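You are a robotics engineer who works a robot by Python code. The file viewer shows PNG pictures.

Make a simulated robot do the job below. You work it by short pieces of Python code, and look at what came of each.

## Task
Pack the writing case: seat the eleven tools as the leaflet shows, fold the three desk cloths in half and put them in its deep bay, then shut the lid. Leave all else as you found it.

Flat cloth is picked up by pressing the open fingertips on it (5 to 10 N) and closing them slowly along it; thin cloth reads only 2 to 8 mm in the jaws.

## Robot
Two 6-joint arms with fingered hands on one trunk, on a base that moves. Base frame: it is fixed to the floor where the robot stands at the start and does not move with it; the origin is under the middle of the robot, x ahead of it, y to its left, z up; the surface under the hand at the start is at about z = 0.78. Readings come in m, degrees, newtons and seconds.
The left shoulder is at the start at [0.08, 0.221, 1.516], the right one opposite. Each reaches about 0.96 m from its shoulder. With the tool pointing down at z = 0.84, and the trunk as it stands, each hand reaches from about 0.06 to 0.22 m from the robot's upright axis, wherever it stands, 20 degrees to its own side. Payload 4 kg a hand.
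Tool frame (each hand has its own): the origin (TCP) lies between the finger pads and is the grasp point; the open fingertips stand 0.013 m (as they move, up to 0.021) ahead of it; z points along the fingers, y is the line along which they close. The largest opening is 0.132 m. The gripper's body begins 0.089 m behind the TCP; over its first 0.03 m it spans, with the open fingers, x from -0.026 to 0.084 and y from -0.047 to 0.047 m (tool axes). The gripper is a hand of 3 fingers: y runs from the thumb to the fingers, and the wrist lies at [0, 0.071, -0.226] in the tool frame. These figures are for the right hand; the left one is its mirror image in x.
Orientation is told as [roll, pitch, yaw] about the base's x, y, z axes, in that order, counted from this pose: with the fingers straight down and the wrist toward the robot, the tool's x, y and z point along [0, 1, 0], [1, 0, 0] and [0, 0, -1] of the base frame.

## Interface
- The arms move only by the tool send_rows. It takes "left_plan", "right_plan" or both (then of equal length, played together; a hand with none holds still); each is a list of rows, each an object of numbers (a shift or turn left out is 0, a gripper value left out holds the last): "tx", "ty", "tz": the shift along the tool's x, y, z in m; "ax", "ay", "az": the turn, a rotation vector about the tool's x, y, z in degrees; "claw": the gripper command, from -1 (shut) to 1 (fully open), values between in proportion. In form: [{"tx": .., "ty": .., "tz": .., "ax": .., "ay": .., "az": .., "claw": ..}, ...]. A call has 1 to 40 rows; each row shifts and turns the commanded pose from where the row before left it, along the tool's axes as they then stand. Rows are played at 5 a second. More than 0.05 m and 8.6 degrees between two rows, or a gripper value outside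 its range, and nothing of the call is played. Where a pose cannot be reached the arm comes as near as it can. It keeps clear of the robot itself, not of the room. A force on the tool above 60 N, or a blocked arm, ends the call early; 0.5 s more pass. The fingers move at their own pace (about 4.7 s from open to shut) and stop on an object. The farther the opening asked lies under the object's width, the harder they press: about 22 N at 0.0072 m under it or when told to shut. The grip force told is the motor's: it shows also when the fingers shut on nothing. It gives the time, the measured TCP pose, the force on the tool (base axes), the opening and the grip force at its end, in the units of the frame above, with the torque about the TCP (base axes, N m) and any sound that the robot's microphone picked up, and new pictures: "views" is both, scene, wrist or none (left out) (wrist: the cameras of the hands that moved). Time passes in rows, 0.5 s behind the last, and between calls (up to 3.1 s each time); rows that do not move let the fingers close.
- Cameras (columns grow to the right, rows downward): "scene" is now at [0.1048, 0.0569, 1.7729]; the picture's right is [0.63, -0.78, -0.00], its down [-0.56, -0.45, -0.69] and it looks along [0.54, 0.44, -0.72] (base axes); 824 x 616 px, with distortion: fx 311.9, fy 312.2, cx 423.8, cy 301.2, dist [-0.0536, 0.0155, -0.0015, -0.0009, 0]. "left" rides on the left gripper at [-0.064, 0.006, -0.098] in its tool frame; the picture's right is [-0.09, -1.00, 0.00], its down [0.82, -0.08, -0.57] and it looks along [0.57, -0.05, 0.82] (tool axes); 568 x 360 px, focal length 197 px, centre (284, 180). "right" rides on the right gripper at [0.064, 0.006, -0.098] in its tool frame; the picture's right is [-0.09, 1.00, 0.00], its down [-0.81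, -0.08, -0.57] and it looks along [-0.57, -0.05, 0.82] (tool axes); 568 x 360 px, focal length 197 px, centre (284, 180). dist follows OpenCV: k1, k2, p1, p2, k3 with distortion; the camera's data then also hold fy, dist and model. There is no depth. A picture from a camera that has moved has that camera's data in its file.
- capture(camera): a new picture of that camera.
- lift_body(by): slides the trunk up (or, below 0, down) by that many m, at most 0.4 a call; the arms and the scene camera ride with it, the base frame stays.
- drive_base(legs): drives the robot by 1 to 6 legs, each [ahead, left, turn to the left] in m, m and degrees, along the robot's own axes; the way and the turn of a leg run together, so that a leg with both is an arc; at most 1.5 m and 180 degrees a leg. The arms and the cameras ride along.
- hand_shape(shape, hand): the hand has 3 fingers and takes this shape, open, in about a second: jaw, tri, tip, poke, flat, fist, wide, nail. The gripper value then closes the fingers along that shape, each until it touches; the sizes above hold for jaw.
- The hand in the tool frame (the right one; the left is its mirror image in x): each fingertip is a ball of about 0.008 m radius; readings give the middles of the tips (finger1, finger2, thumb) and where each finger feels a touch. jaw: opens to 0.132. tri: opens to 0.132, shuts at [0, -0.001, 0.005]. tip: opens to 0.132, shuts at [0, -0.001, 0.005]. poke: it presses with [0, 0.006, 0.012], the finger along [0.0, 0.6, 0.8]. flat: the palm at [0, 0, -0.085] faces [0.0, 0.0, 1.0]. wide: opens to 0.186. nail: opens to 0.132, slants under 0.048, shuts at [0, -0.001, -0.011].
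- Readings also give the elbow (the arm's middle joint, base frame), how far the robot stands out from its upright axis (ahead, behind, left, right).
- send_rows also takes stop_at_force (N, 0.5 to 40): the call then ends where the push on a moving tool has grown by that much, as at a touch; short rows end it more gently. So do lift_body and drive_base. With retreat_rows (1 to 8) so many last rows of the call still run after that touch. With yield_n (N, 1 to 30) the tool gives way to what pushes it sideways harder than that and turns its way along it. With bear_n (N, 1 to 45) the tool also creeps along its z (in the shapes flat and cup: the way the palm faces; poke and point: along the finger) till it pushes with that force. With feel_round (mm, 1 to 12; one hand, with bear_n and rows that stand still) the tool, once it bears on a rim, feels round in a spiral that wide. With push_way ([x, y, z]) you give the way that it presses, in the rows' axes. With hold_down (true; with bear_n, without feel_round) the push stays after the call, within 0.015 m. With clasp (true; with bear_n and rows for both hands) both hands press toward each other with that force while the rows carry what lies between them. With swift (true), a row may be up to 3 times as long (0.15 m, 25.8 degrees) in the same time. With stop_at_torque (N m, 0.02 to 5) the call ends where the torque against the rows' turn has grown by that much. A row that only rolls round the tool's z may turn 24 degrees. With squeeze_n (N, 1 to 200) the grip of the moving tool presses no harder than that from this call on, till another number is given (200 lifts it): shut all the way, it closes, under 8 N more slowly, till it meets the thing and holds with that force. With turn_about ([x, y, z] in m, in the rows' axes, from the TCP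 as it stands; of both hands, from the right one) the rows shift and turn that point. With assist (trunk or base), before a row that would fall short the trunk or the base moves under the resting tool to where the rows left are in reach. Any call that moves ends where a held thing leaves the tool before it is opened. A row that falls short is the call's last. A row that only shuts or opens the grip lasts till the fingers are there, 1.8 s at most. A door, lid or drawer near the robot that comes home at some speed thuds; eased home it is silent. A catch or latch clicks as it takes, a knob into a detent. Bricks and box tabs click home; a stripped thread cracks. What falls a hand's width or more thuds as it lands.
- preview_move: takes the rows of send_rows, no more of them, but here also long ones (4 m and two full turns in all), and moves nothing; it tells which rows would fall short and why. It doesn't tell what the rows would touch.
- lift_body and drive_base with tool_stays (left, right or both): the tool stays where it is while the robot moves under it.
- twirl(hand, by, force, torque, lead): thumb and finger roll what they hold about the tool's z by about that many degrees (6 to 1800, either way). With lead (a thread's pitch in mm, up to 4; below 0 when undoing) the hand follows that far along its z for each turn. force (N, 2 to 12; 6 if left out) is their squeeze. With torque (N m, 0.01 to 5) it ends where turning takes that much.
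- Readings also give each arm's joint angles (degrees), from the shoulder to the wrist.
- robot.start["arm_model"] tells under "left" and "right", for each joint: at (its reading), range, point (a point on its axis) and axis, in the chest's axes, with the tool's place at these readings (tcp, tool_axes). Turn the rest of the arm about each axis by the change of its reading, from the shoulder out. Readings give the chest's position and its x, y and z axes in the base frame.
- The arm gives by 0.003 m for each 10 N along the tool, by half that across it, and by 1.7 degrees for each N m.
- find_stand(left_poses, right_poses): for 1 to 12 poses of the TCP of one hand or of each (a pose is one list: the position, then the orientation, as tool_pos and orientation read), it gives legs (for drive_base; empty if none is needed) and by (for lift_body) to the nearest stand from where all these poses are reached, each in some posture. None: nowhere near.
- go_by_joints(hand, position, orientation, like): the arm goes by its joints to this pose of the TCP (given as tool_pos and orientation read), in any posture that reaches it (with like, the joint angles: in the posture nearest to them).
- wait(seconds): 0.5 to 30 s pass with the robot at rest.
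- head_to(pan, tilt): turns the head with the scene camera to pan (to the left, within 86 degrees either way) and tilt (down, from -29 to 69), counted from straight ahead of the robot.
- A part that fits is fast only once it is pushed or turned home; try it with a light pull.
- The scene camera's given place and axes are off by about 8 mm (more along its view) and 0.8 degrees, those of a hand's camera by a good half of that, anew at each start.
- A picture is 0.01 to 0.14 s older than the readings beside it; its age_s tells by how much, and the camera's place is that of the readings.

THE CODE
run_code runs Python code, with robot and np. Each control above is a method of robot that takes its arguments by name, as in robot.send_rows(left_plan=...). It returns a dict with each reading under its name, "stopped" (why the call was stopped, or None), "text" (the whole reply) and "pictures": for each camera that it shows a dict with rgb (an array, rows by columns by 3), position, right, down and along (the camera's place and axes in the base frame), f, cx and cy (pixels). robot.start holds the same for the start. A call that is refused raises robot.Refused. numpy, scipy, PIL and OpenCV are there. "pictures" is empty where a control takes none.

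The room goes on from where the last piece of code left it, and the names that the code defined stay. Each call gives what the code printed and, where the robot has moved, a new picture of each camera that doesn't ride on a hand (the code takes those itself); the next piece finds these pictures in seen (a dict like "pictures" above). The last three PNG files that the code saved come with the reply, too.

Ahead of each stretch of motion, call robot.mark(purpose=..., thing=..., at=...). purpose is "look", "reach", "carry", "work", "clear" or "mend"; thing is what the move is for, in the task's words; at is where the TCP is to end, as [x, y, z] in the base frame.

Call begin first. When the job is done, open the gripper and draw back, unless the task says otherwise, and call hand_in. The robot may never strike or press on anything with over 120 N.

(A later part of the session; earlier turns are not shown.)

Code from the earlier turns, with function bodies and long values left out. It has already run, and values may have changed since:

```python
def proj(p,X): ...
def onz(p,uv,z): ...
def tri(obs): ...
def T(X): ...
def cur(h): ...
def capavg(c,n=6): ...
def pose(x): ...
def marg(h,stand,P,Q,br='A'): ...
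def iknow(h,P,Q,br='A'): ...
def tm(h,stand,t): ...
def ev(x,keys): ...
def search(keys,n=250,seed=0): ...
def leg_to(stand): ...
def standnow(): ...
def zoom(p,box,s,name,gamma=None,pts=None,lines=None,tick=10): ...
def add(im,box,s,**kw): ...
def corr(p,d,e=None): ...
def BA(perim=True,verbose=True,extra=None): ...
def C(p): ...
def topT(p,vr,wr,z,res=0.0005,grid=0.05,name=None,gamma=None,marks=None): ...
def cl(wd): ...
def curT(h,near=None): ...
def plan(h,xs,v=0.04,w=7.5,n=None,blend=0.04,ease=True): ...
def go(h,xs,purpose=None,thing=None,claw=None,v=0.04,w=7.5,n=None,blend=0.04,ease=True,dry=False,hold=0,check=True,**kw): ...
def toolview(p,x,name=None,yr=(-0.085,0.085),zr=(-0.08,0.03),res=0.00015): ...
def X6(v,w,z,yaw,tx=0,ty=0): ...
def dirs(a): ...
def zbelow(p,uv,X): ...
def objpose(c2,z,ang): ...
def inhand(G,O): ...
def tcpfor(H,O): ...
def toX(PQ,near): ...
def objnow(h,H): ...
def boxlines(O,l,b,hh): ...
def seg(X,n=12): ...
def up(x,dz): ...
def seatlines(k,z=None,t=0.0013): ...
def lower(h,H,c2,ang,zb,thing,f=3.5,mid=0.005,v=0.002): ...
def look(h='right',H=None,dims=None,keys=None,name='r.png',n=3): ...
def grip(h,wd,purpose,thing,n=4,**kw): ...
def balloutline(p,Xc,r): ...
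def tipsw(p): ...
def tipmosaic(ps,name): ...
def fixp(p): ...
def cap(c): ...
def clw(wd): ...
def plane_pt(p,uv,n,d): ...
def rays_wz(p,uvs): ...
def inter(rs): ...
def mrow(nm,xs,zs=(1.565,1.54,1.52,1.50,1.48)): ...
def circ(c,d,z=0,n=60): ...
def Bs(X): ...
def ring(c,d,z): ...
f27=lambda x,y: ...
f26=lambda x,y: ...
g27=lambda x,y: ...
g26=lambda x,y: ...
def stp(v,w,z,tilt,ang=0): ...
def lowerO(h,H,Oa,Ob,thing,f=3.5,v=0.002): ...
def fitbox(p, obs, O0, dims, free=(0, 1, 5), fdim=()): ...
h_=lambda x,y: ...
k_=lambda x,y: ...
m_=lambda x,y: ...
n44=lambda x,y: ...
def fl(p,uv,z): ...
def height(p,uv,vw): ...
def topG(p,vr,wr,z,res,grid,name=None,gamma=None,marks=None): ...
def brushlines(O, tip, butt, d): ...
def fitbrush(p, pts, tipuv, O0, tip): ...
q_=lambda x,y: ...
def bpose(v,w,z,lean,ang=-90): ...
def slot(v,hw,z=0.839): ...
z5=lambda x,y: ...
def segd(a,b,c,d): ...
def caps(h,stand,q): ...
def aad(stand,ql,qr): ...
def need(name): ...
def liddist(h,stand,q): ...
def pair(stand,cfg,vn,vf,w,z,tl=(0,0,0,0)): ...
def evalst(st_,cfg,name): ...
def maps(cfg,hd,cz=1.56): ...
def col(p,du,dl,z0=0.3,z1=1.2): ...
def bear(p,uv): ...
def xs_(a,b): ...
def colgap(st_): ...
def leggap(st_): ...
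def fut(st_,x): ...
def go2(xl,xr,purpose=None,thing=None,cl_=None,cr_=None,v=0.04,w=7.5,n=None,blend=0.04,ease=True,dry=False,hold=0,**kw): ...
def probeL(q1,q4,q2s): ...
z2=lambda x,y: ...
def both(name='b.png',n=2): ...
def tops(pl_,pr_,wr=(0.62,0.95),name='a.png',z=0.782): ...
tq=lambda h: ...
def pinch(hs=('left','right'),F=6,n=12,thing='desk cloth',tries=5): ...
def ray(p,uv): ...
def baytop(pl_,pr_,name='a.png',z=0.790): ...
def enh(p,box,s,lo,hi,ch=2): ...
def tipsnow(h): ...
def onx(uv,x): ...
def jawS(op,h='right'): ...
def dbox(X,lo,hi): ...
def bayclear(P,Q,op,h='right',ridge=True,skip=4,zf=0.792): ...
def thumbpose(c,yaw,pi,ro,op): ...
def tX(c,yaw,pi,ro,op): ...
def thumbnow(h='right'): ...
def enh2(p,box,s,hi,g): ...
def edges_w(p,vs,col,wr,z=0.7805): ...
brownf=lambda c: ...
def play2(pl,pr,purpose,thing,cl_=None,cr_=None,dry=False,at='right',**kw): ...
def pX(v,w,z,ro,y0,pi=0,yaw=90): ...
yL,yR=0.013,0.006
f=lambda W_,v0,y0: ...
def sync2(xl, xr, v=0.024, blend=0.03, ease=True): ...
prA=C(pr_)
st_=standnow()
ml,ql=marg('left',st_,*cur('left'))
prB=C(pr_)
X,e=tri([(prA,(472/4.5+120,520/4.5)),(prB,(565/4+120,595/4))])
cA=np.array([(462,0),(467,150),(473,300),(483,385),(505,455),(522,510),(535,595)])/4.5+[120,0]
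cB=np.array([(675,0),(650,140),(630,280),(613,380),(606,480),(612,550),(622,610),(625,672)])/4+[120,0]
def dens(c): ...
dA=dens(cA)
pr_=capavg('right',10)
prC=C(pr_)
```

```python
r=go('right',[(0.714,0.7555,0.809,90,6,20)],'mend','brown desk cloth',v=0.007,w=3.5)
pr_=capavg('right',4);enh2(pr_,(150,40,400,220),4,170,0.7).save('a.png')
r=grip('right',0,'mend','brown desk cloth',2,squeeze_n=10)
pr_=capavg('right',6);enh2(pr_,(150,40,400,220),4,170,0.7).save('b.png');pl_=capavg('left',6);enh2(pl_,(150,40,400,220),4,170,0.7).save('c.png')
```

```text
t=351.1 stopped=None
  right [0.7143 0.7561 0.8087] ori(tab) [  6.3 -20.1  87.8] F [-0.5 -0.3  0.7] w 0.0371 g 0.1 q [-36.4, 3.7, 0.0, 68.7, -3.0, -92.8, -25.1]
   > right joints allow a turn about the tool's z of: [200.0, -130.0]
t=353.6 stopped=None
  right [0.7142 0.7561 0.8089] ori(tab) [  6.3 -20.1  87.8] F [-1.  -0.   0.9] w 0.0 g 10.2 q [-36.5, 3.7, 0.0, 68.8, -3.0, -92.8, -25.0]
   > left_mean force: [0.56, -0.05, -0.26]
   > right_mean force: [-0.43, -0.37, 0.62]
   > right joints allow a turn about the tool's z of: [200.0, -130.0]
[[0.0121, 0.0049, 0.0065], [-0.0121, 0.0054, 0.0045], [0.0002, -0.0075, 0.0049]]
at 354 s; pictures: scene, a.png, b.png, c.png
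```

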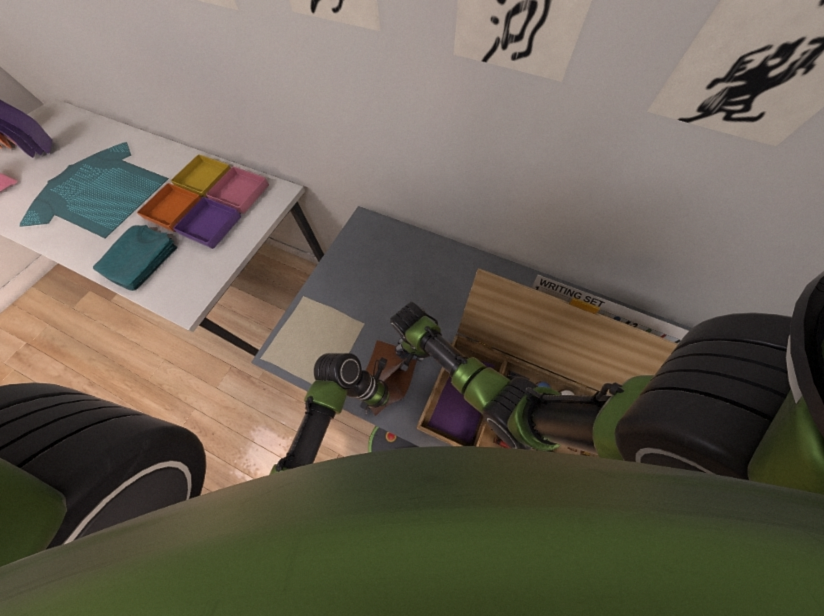

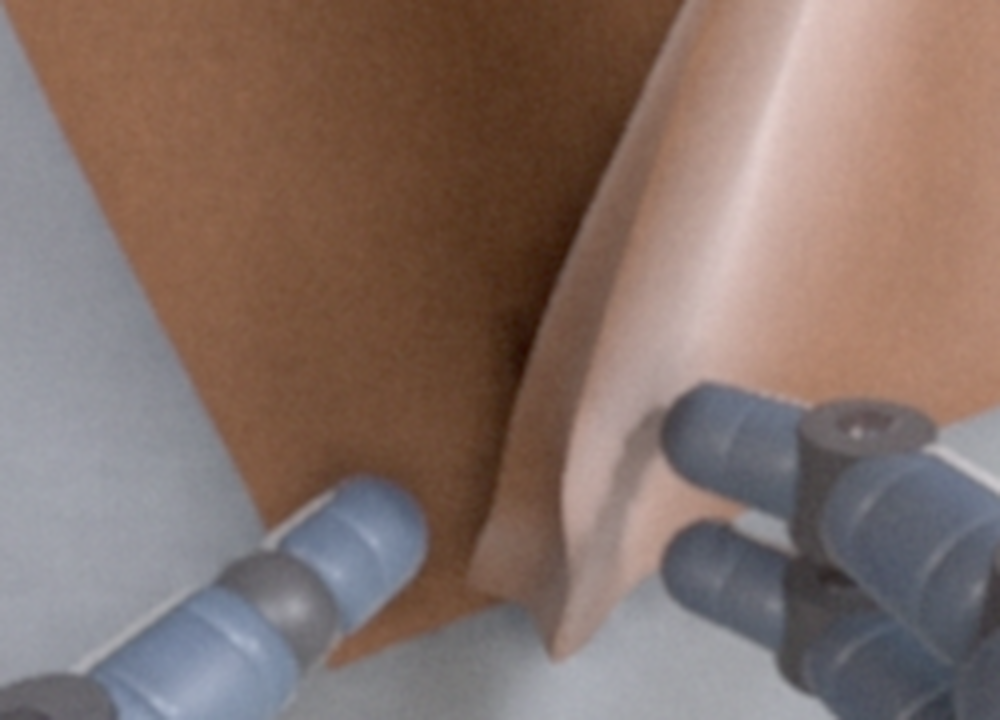

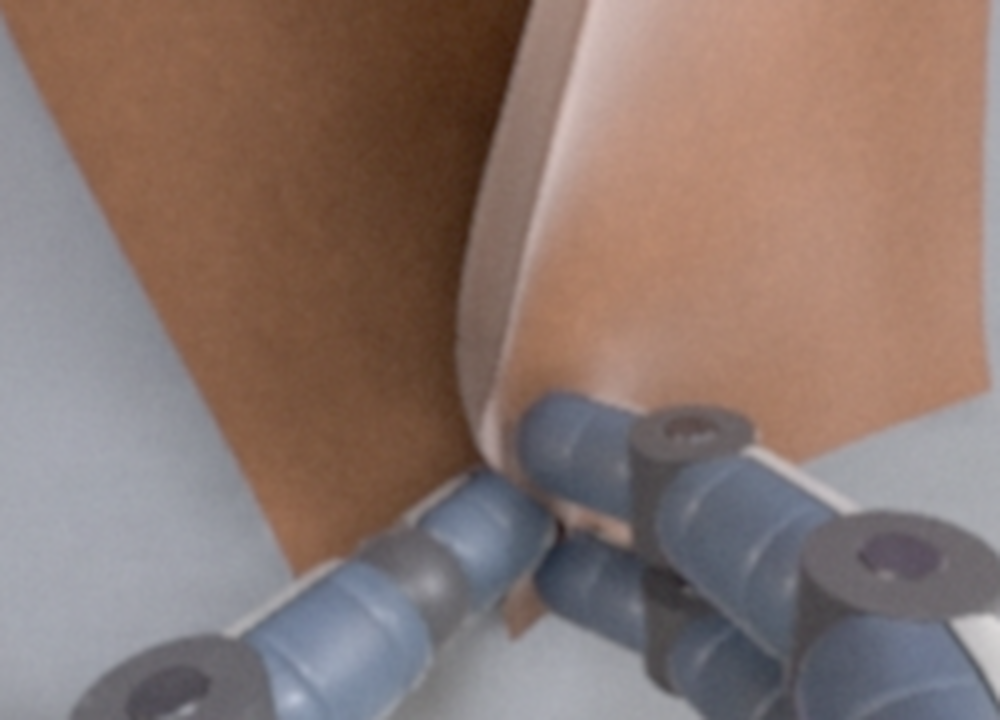

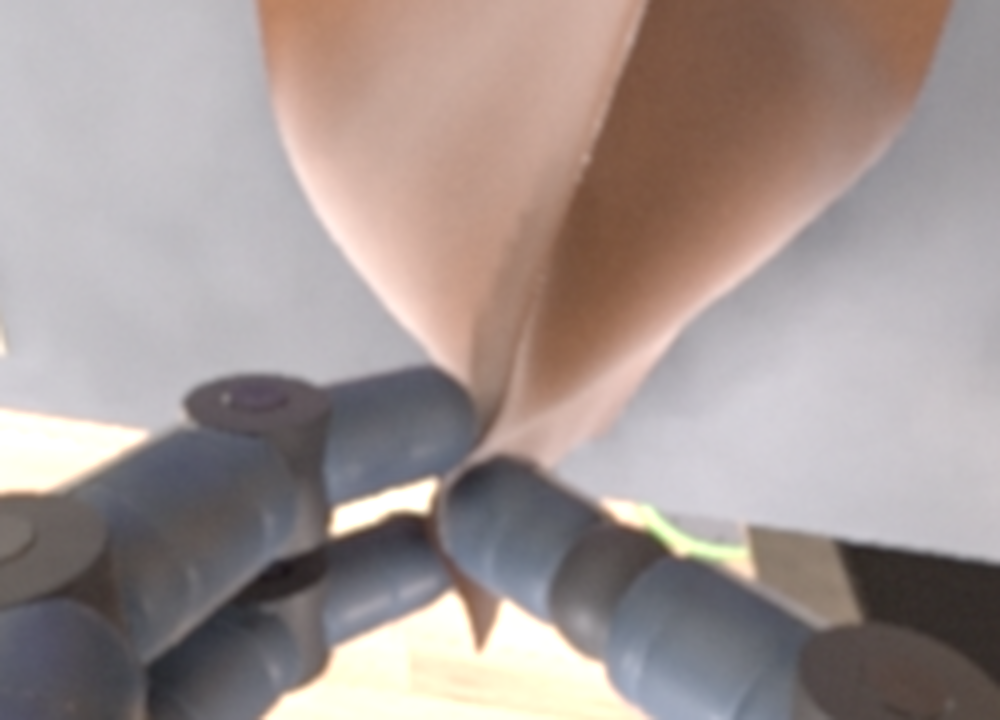

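```python
yR=-0.001
xs=[pX(0.727,0.768,0.835,20,yR,6,88),pX(0.7345,0.778,0.868,20,yR,4,89),pX(0.7365,0.781,0.893,20,yR,2,90)]
st_=standnow();ml,ql=marg('left',st_,*cur('left'))
P,Q=cur('left');pLp=P+Q@np.array([0,yL,0.003]);print(T(pLp))
for P,Q in plan('right',xs,v=0.012,blend=0.015):
    mr,qr=marg('right',st_,P,Q);print(T(P).round(3),round(mr),round(aad(st_,ql,qr),3),round(np.linalg.norm(P+Q@np.array([0,yR,0.003])-pLp),4))
r=go('right',xs,'carry','brown desk cloth',v=0.012,blend=0.015,claw=-1.)
print(r['left_fingertips'],r['right_fingertips'])
pl_,pr_=both(n=4)
```

```text
[0.5489 0.7827 0.8927]
[0.716 0.758 0.813] 21 0.046 0.1879
[0.72  0.761 0.821] 20 0.048 0.1874
[0.724 0.765 0.83 ] 18 0.043 0.1873
[0.728 0.768 0.84 ] 16 0.038 0.1874
[0.73  0.772 0.85 ] 15 0.033 0.1868
[0.732 0.775 0.861] 13 0.029 0.1867
[0.734 0.778 0.871] 12 0.025 0.187
[0.736 0.779 0.882] 10 0.022 0.187
[0.736 0.78  0.891] 9 0.021 0.1873
[0.737 0.781 0.896] 8 0.02 0.1876
t=356.1 stopped=None
  right [0.7369 0.7808 0.8958] ori(tab) [  2.4 -20.   89.1] F [-0.5 -0.4  0.1] w 0.0 g 9.6 q [-36.9, 3.8, 0.0, 84.0, -6.2, -106.9, -25.0]
   > right joints allow a turn about the tool's z of: [200.0, -140.0]
[[-0.0122, 0.0186, 0.0038], [0.0118, 0.0203, 0.004], [-0.0004, 0.0069, -0.0004]] [[0.0121, 0.0049, 0.0065], [-0.0121, 0.0054, 0.0045], [0.0002, -0.0075, 0.0049]]
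at 357 s; pictures: scene, b.png
```

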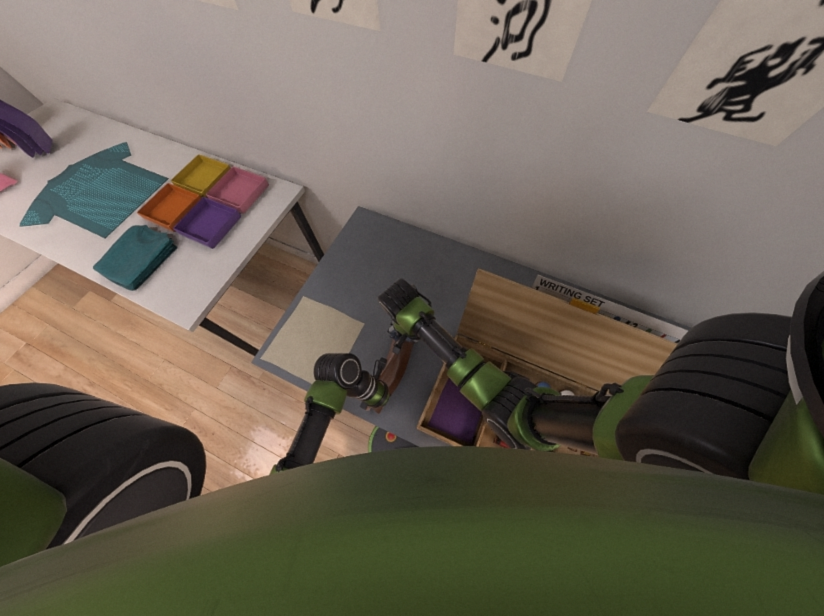

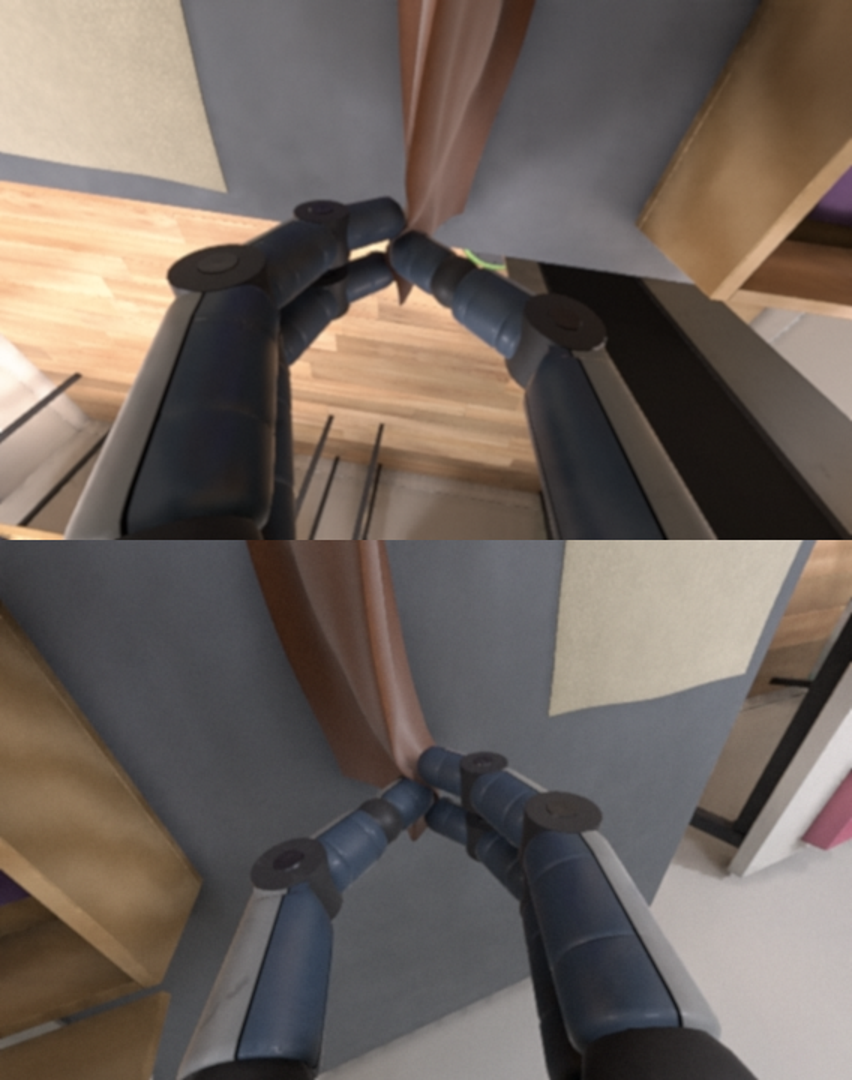

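```python
wayL=[(0.009,0.765,0.957,10),(0.027,0.69,0.995,10),(0.032,0.595,0.995,4),(0.032,0.53,0.958,-6),(0.032,0.486,0.934,-9)]
wayR=[(0.009,0.765,0.957,28),(0.027,0.69,0.995,33),(0.032,0.595,0.995,30),(0.032,0.53,0.958,19),(0.032,0.486,0.934,13)]
vL,vR=0.5489,0.7362
pl,pr=sync2(f(wayL,vL,yL),f(wayR,vR,yR),v=0.02)
play2(pl,pr,None,None,dry=True)
r=play2(pl,pr,'carry','brown desk cloth',cl_=-1.,cr_=-1.)
print(r['left_fingertips'],r['right_fingertips'])
pl_,pr_=both(n=4);ps=capavg('scene',6);enh(ps,(410,315,510,455),7,5,150).save('c.png')
```

```text
0 L [0.55  0.767 0.902] [90.  0.  7.] m26 | R [0.738 0.779 0.904] [90.  2. 21.] m8 aa 0.020 lid 0.102
1 L [0.552 0.763 0.917] [90.  0.  7.] m26 | R [0.74  0.775 0.919] [90.  1. 23.] m7 aa 0.020 lid 0.099
2 L [0.555 0.758 0.935] [90.  0.  9.] m25 | R [0.742 0.77  0.937] [90.  1. 25.] m6 aa 0.019 lid 0.096
3 L [0.557 0.752 0.952] [90.  0. 10.] m24 | R [0.745 0.764 0.955] [90.  0. 27.] m6 aa 0.018 lid 0.093
4 L [0.561 0.739 0.964] [90.  0. 10.] m23 | R [0.748 0.752 0.966] [90.  0. 29.] m6 aa 0.019 lid 0.086
5 L [0.565 0.723 0.972] [90. -0. 10.] m22 | R [0.752 0.735 0.975] [90.  0. 30.] m6 aa 0.019 lid 0.079
6 L [0.569 0.706 0.981] [90. -0. 10.] m21 | R [0.756 0.719 0.983] [90.  0. 31.] m6 aa 0.020 lid 0.074
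7 L [0.573 0.69  0.989] [90. -0. 10.] m21 | R [0.76  0.702 0.992] [90.  0. 32.] m6 aa 0.021 lid 0.072
8 L [0.576 0.672 0.995] [90.  0. 10.] m21 | R [0.763 0.685 0.997] [90.  0. 33.] m6 aa 0.022 lid 0.070
9 L [0.577 0.653 0.996] [90.  0.  9.] m22 | R [0.764 0.666 0.998] [90.  0. 32.] m6 aa 0.022 lid 0.069
10 L [0.578 0.634 0.996] [90.  0.  7.] m22 | R [0.765 0.647 0.998] [90.  0. 32.] m6 aa 0.023 lid 0.068
11 L [0.579 0.615 0.997] [90.  0.  6.] m23 | R [0.766 0.628 0.998] [90.  0. 31.] m7 aa 0.023 lid 0.067
12 L [0.58  0.596 0.997] [90.  0.  5.] m25 | R [0.767 0.609 0.998] [90.  0. 30.] m7 aa 0.024 lid 0.067
13 L [0.581 0.578 0.994] [90.  0.  3.] m26 | R [0.768 0.591 0.995] [90.  0. 29.] m7 aa 0.024 lid 0.066
14 L [0.581 0.561 0.986] [90.  0.  1.] m28 | R [0.768 0.574 0.986] [90.  0. 26.] m7 aa 0.024 lid 0.064
15 L [0.581 0.545 0.977] [90.  0. -2.] m31 | R [0.768 0.557 0.977] [90. -0. 24.] m8 aa 0.024 lid 0.063
16 L [0.581 0.528 0.968] [90.  0. -4.] m33 | R [0.768 0.541 0.967] [90.  0. 21.] m8 aa 0.023 lid 0.061
17 L [0.581 0.511 0.959] [90. -0. -6.] m36 | R [0.768 0.524 0.958] [90.  0. 18.] m9 aa 0.023 lid 0.059
18 L [0.581 0.495 0.95 ] [90. -0. -8.] m35 | R [0.768 0.507 0.949] [90.  0. 16.] m10 aa 0.022 lid 0.058
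19 L [0.581 0.481 0.943] [90.  0. -8.] m34 | R [0.768 0.494 0.941] [90.  0. 14.] m-4 aa 0.021 lid 0.056
20 L [0.581 0.474 0.939] [90. -0. -9.] m33 | R [0.768 0.486 0.937] [90.  0. 13.] m-5 aa 0.018 lid 0.055
21 every row is in reach
t=362.5 stopped=None
  left [0.5807 0.4732 0.9384] ori(tab) [ 0.1  8.8 90.1] F [ 0.5 -0.   0.2] w 0.007 g 10.2 q [-73.5, -12.6, 0.0, 103.9, 38.7, -59.3, 123.8]
  right [0.7692 0.4854 0.9379] ori(tab) [ -0.3 -13.1  90.3] F [-0.3 -0.1 -0.1] w 0.0 g 9.7 q [0.1, -26.1, 0.0, 117.9, -24.3, -103.9, -64.5]
   > left joints allow a turn about the tool's z of: [70.0, -30.0]
   > right joints allow a turn about the tool's z of: [20.0, -90.0]
[[-0.0122, 0.0186, 0.0038], [0.0118, 0.0203, 0.004], [-0.0004, 0.0069, -0.0004]] [[0.0121, 0.0049, 0.0065], [-0.0121, 0.0054, 0.0045], [0.0002, -0.0075, 0.0049]]
at 363 s; pictures: scene, b.png, c.png
```

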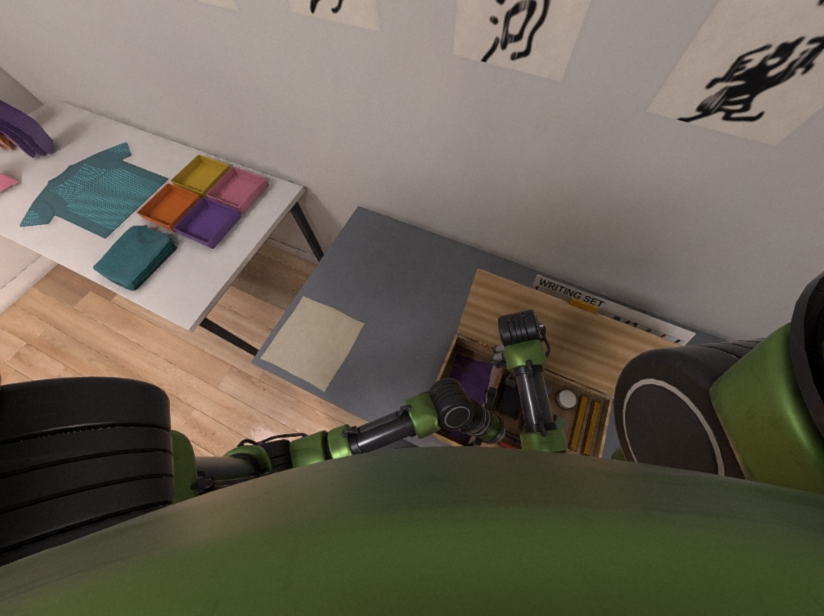

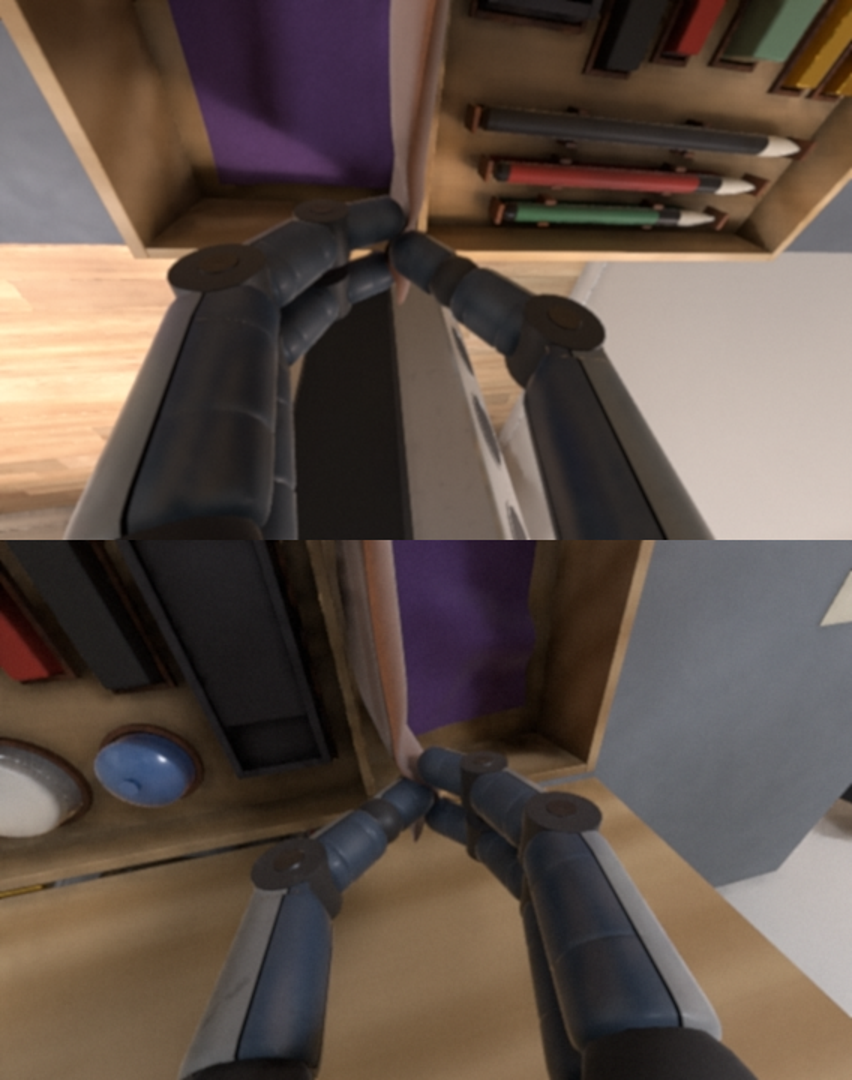

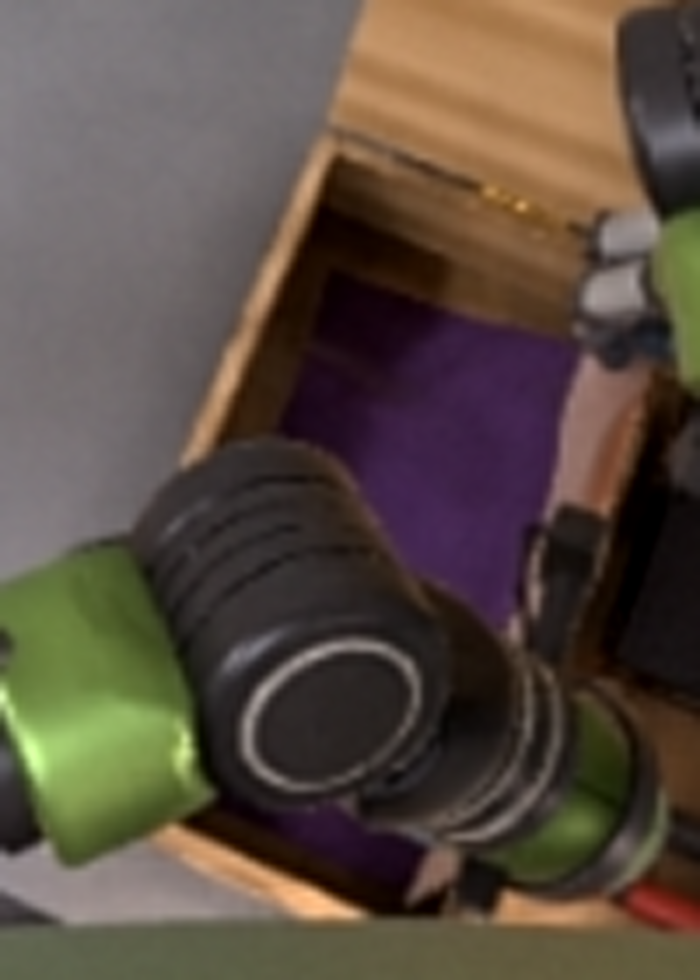

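```python
layL=[(0.032,0.487,0.914,-7),(0.032,0.522,0.888,3),(0.032,0.572,0.840,18),(0.032,0.596,0.814,26)]
layR=[(0.032,0.487,0.914,12),(0.032,0.522,0.888,14),(0.032,0.572,0.840,22),(0.032,0.594,0.814,28)]
pl,pr=sync2(f(layL,vL,yL),f(layR,vR,yR),v=0.012,blend=0.008)
play2(pl,pr,None,None,dry=True)
for h,ps_,y0 in (('left',pl,yL),('right',pr,yR)):
    for P,Q in ps_[-4:]: print(h,{k:float(round(v,4)) for k,v in bayclear(P+Q@np.array([0,y0*0.7,0]),Q,0.0,h,ridge=False,skip=0,zf=0.793).items()})
```

```text
0 L [0.581 0.474 0.933] [90.  0. -8.] m33 | R [0.769 0.486 0.932] [90. -0. 13.] m-5 aa 0.017 lid 0.054
1 L [0.581 0.474 0.924] [90.  0. -8.] m32 | R [0.768 0.487 0.923] [90. -0. 12.] m-4 aa 0.017 lid 0.052
2 L [0.581 0.479 0.915] [90.  0. -6.] m32 | R [0.768 0.492 0.914] [90. -0. 12.] m13 aa 0.016 lid 0.050
3 L [0.581 0.488 0.907] [90.  0. -3.] m32 | R [0.768 0.501 0.907] [90.  0. 13.] m14 aa 0.017 lid 0.048
4 L [0.581 0.498 0.9  ] [90.  0. -0.] m32 | R [0.768 0.511 0.9  ] [90.  0. 13.] m14 aa 0.016 lid 0.047
5 L [0.581 0.507 0.892] [90.  0.  2.] m31 | R [0.768 0.52  0.893] [90. -0. 14.] m15 aa 0.016 lid 0.045
6 L [0.581 0.515 0.884] [90.  0.  5.] m31 | R [0.768 0.528 0.885] [90. -0. 15.] m16 aa 0.015 lid 0.043
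7 L [0.581 0.524 0.875] [90.  0.  7.] m31 | R [0.768 0.537 0.877] [90.  0. 16.] m18 aa 0.015 lid 0.041
8 L [0.581 0.532 0.867] [90. -0. 10.] m31 | R [0.768 0.545 0.869] [90.  0. 18.] m20 aa 0.015 lid 0.039
9 L [0.581 0.54  0.858] [90. -0. 12.] m30 | R [0.768 0.553 0.861] [90. -0. 19.] m22 aa 0.015 lid 0.037
10 L [0.581 0.548 0.849] [90.  0. 15.] m30 | R [0.768 0.562 0.853] [90.  0. 20.] m23 aa 0.015 lid 0.035
11 L [0.581 0.557 0.841] [90.  0. 17.] m30 | R [0.768 0.57  0.845] [90. -0. 22.] m25 aa 0.016 lid 0.033
12 L [0.581 0.565 0.832] [90.  0. 20.] m30 | R [0.768 0.577 0.836] [90.  0. 24.] m28 aa 0.016 lid 0.031
13 L [0.581 0.573 0.822] [90.  0. 23.] m29 | R [0.768 0.584 0.828] [90. -0. 26.] m31 aa 0.015 lid 0.029
14 L [0.581 0.579 0.815] [90.  0. 25.] m29 | R [0.768 0.59  0.821] [90. -0. 27.] m33 aa 0.015 lid 0.027
15 L [0.581 0.583 0.811] [90. -0. 26.] m29 | R [0.768 0.594 0.817] [90. -0. 28.] m35 aa 0.015 lid 0.026
16 every row is in reach
left {'back': 0.1631, 'left': 0.0216, 'front': 0.0209, 'div': 0.0451, 'lid': 0.1759, 'floor': 0.0266}
left {'back': 0.159, 'left': 0.0139, 'front': 0.0206, 'div': 0.0496, 'lid': 0.1736, 'floor': 0.0174}
left {'back': 0.1561, 'left': 0.0079, 'front': 0.0198, 'div': 0.0524, 'lid': 0.1717, 'floor': 0.0101}
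left {'back': 0.1546, 'left': 0.0052, 'front': 0.0197, 'div': 0.0531, 'lid': 0.1706, 'floor': 0.006}
right {'back': 0.0246, 'left': 0.0208, 'front': 0.1597, 'div': 0.0465, 'lid': 0.0432, 'floor': 0.0275}
right {'back': 0.024, 'left': 0.0141, 'front': 0.1557, 'div': 0.0498, 'lid': 0.0426, 'floor': 0.0187}
right {'back': 0.0234, 'left': 0.0082, 'front': 0.1529, 'div': 0.0522, 'lid': 0.0407, 'floor': 0.0116}
right {'back': 0.0231, 'left': 0.0052, 'front': 0.1515, 'div': 0.052, 'lid': 0.0396, 'floor': 0.0076}
at 363 s; pictures: scene
```

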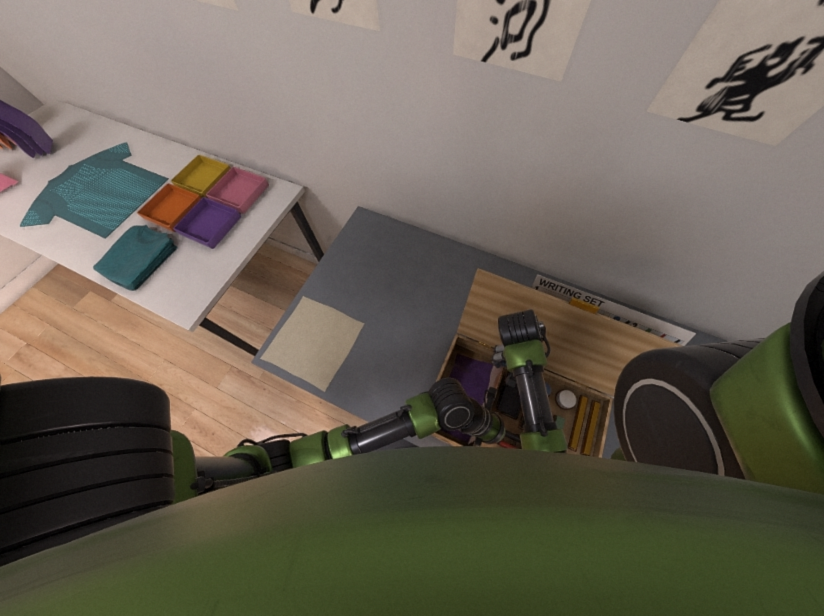

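```python
r=play2(pl,pr,'carry','brown desk cloth',cl_=-1.,cr_=-1.)
print(r['left_fingertips'],r['right_fingertips'])
pl_,pr_=both(n=6);baytop(pl_,pr_,z=0.795);ps=capavg('scene',6);enh(ps,(410,315,510,455),7,5,150).save('c.png')
```

```text
t=366.3 stopped=None
  left [0.5822 0.5827 0.811 ] ori(tab) [ -0.1 -25.9  90.1] F [-0.  -0.6 -0.3] w 0.007 g 9.6 q [-77.2, -5.3, 0.0, 78.9, 10.4, -63.3, 134.3]
  right [0.7683 0.5927 0.8164] ori(tab) [  0.  -27.8  90. ] F [-0.1 -0.5  0.7] w 0.0 g 10.0 q [-9.8, -17.6, 0.0, 90.5, -9.6, -80.7, -48.8]
   > left joints allow a turn about the tool's z of: [50.0, -20.0]
   > right joints allow a turn about the tool's z of: [240.0, -90.0]
[[-0.0122, 0.0186, 0.0038], [0.0118, 0.0203, 0.004], [-0.0004, 0.0069, -0.0004]] [[0.0121, 0.0049, 0.0065], [-0.0121, 0.0054, 0.0045], [0.0002, -0.0075, 0.0049]]
at 366 s; pictures: scene, b.png, a.png, c.png
```

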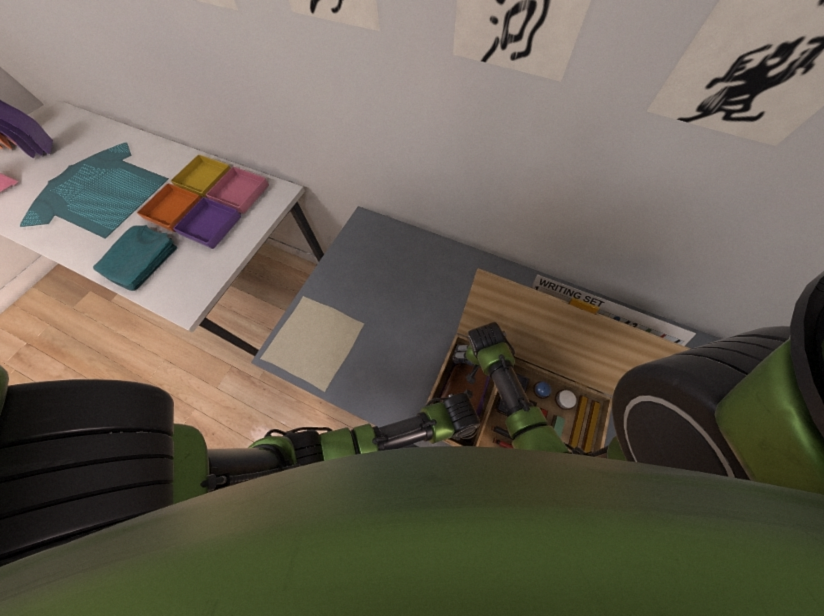

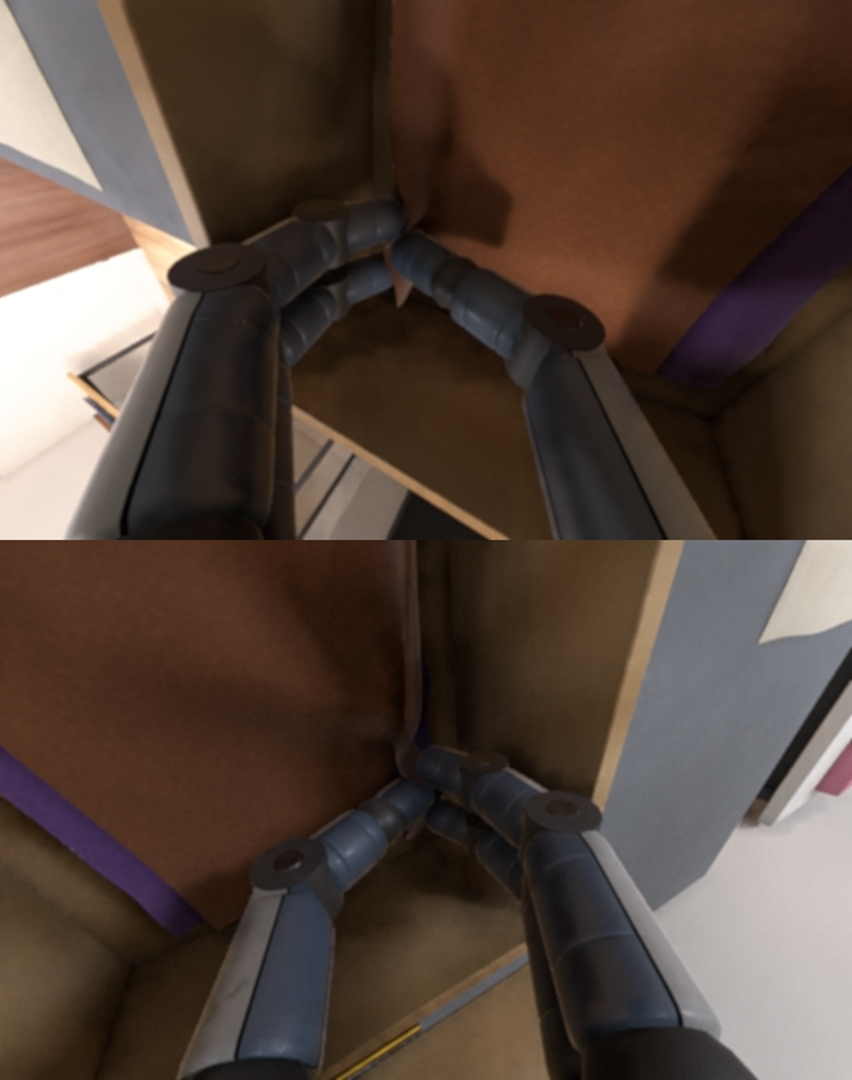

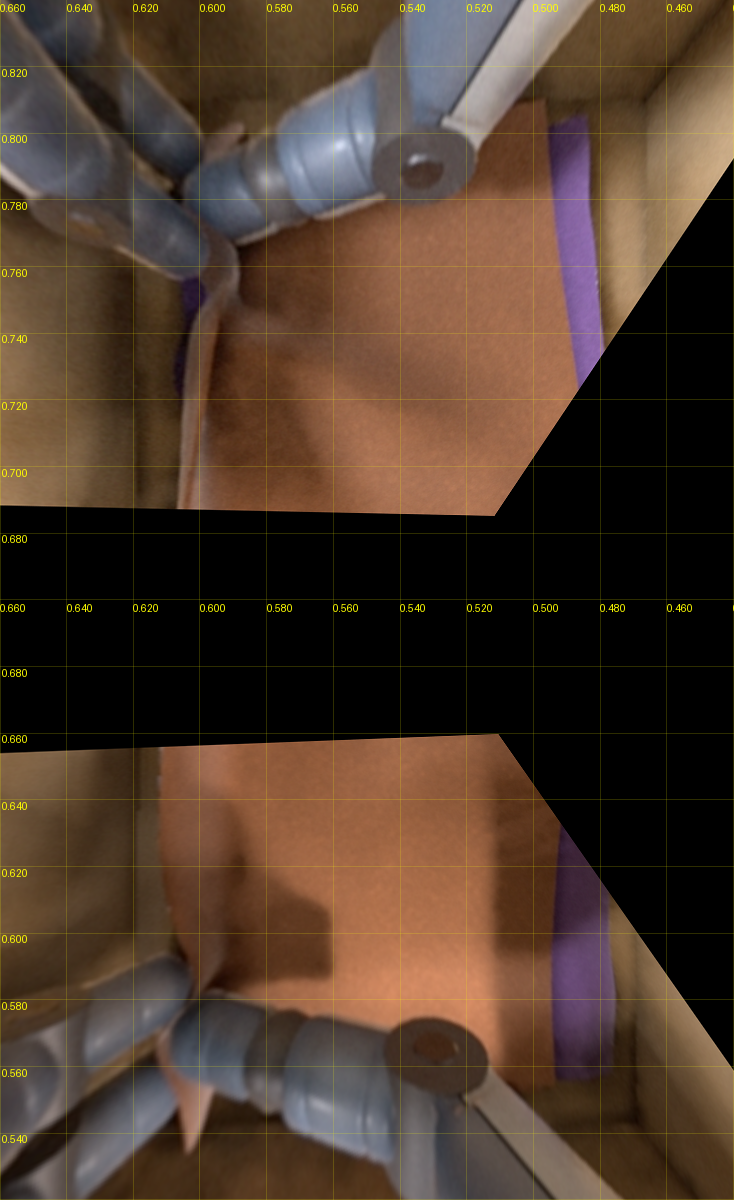

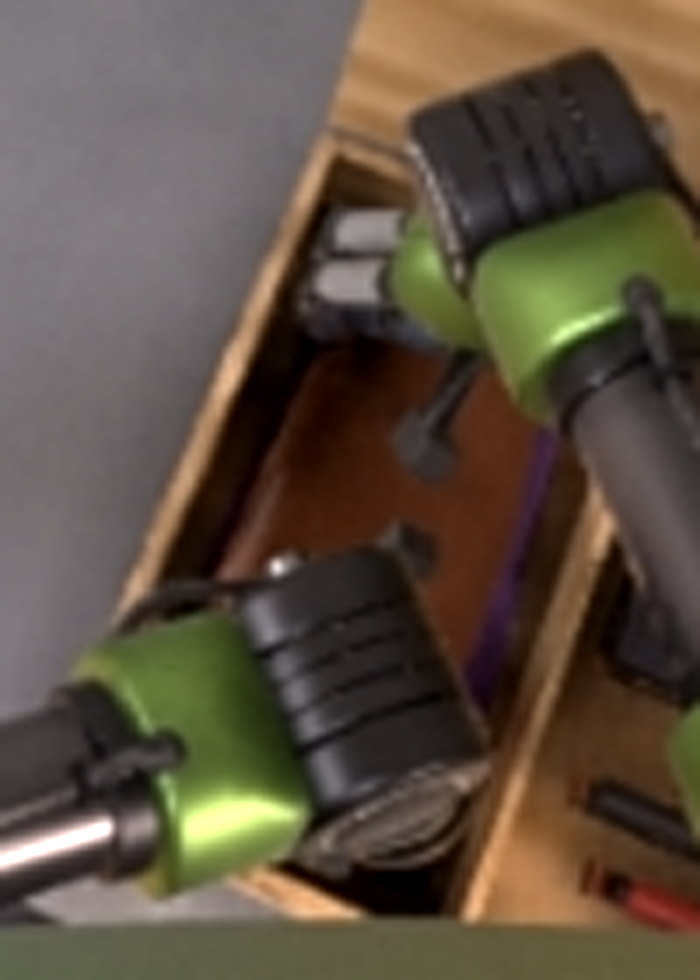

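```python
a=curT('left',90);b=curT('right',90)
xl=[np.r_[a[0],a[1]+0.003,a[2]+0.007,a[3:]]];xr=[np.r_[b[0],b[1]-0.005,b[2]+0.004,b[3:]]]
r=go2(xl,xr,'clear','brown desk cloth',cl_=cl(0.013),cr_=cl(0.013),n=3,ease=False,squeeze_n=200)
print(r['left_fingertips'],r['right_fingertips'])
pl_,pr_=both(n=4)
```

```text
t=367.2 stopped=None
  left [0.5818 0.5859 0.8177] ori(tab) [ -0.1 -25.9  90.1] F [ 0.5  0.1 -0.2] w 0.0136 g 0.0 q [-76.9, -6.2, 0.0, 80.9, 10.4, -64.5, 134.2]
  right [0.768  0.5877 0.8207] ori(tab) [  0.  -27.8  89.9] F [0.1 0.4 0.6] w 0.0136 g 0.1 q [-8.9, -18.4, 0.0, 91.9, -9.7, -81.2, -49.8]
   > left joints allow a turn about the tool's z of: [50.0, -20.0]
   > right joints allow a turn about the tool's z of: [240.0, -90.0]
[[-0.0117, 0.0154, 0.0045], [0.0114, 0.0141, 0.0053], [0.0, -0.0161, 0.0037]] [[0.0122, 0.0144, 0.0057], [-0.0126, 0.0141, 0.005], [0.0011, -0.0167, 0.0038]]
at 367 s; pictures: scene, b.png
```

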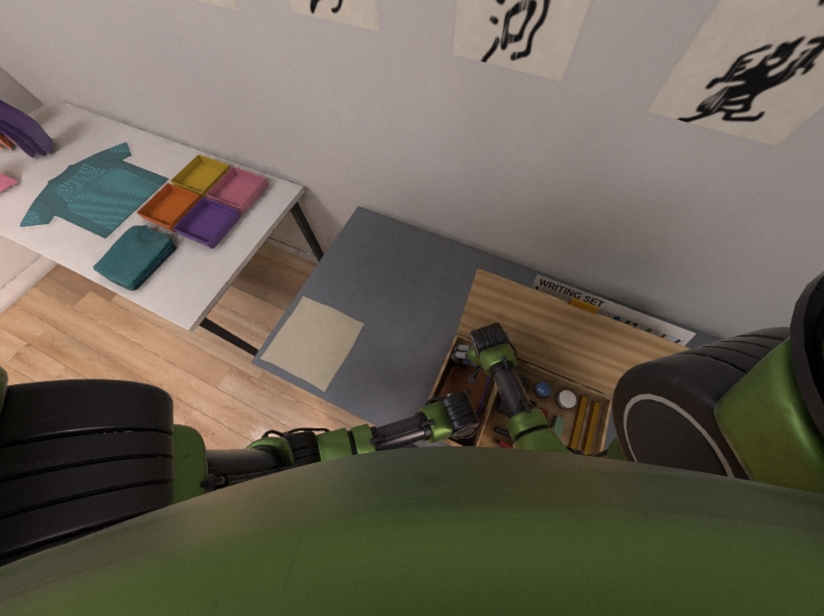

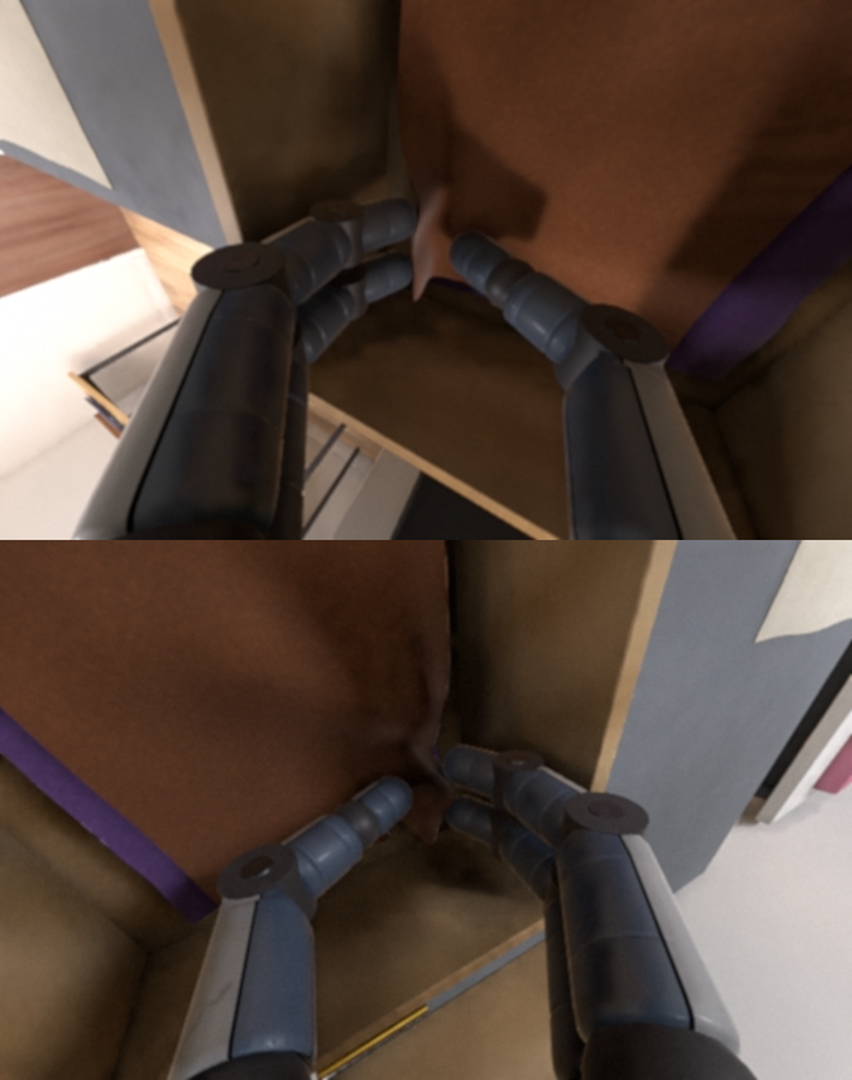

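```python
xl=[(0.582,0.582,0.85,90,0,22),(0.585,0.585,0.905,90,0,6)]
xr=[(0.768,0.583,0.85,90,0,25),(0.785,0.575,0.905,90,0,16)]
r=go2(xl,xr,'clear','brown desk cloth',v=0.02,blend=0.02)
pl_,pr_=both(n=12);baytop(pl_,pr_,z=0.797)
ps=capavg('scene',6);enh(ps,(410,315,510,455),7,5,150).save('c.png')
```

```text
t=368.9 stopped=None
  left [0.5849 0.5853 0.9061] ori(tab) [-0.3 -5.9 90.1] F [-0.1 -0.3 -0.2] w 0.0136 g 0.2 q [-64.6, -17.3, 0.0, 105.7, 29.0, -69.4, 119.6]
  right [0.7851 0.5752 0.9051] ori(tab) [  0.2 -16.2  89.8] F [-0.5 -0.9 -0.4] w 0.0139 g 0.0 q [-12.4, -16.6, 0.0, 105.7, -18.1, -104.8, -50.6]
   > left joints allow a turn about the tool's z of: [70.0, -40.0]
   > right joints allow a turn about the tool's z of: [20.0, -100.0]
at 369 s; pictures: scene, b.png, a.png, c.png
```

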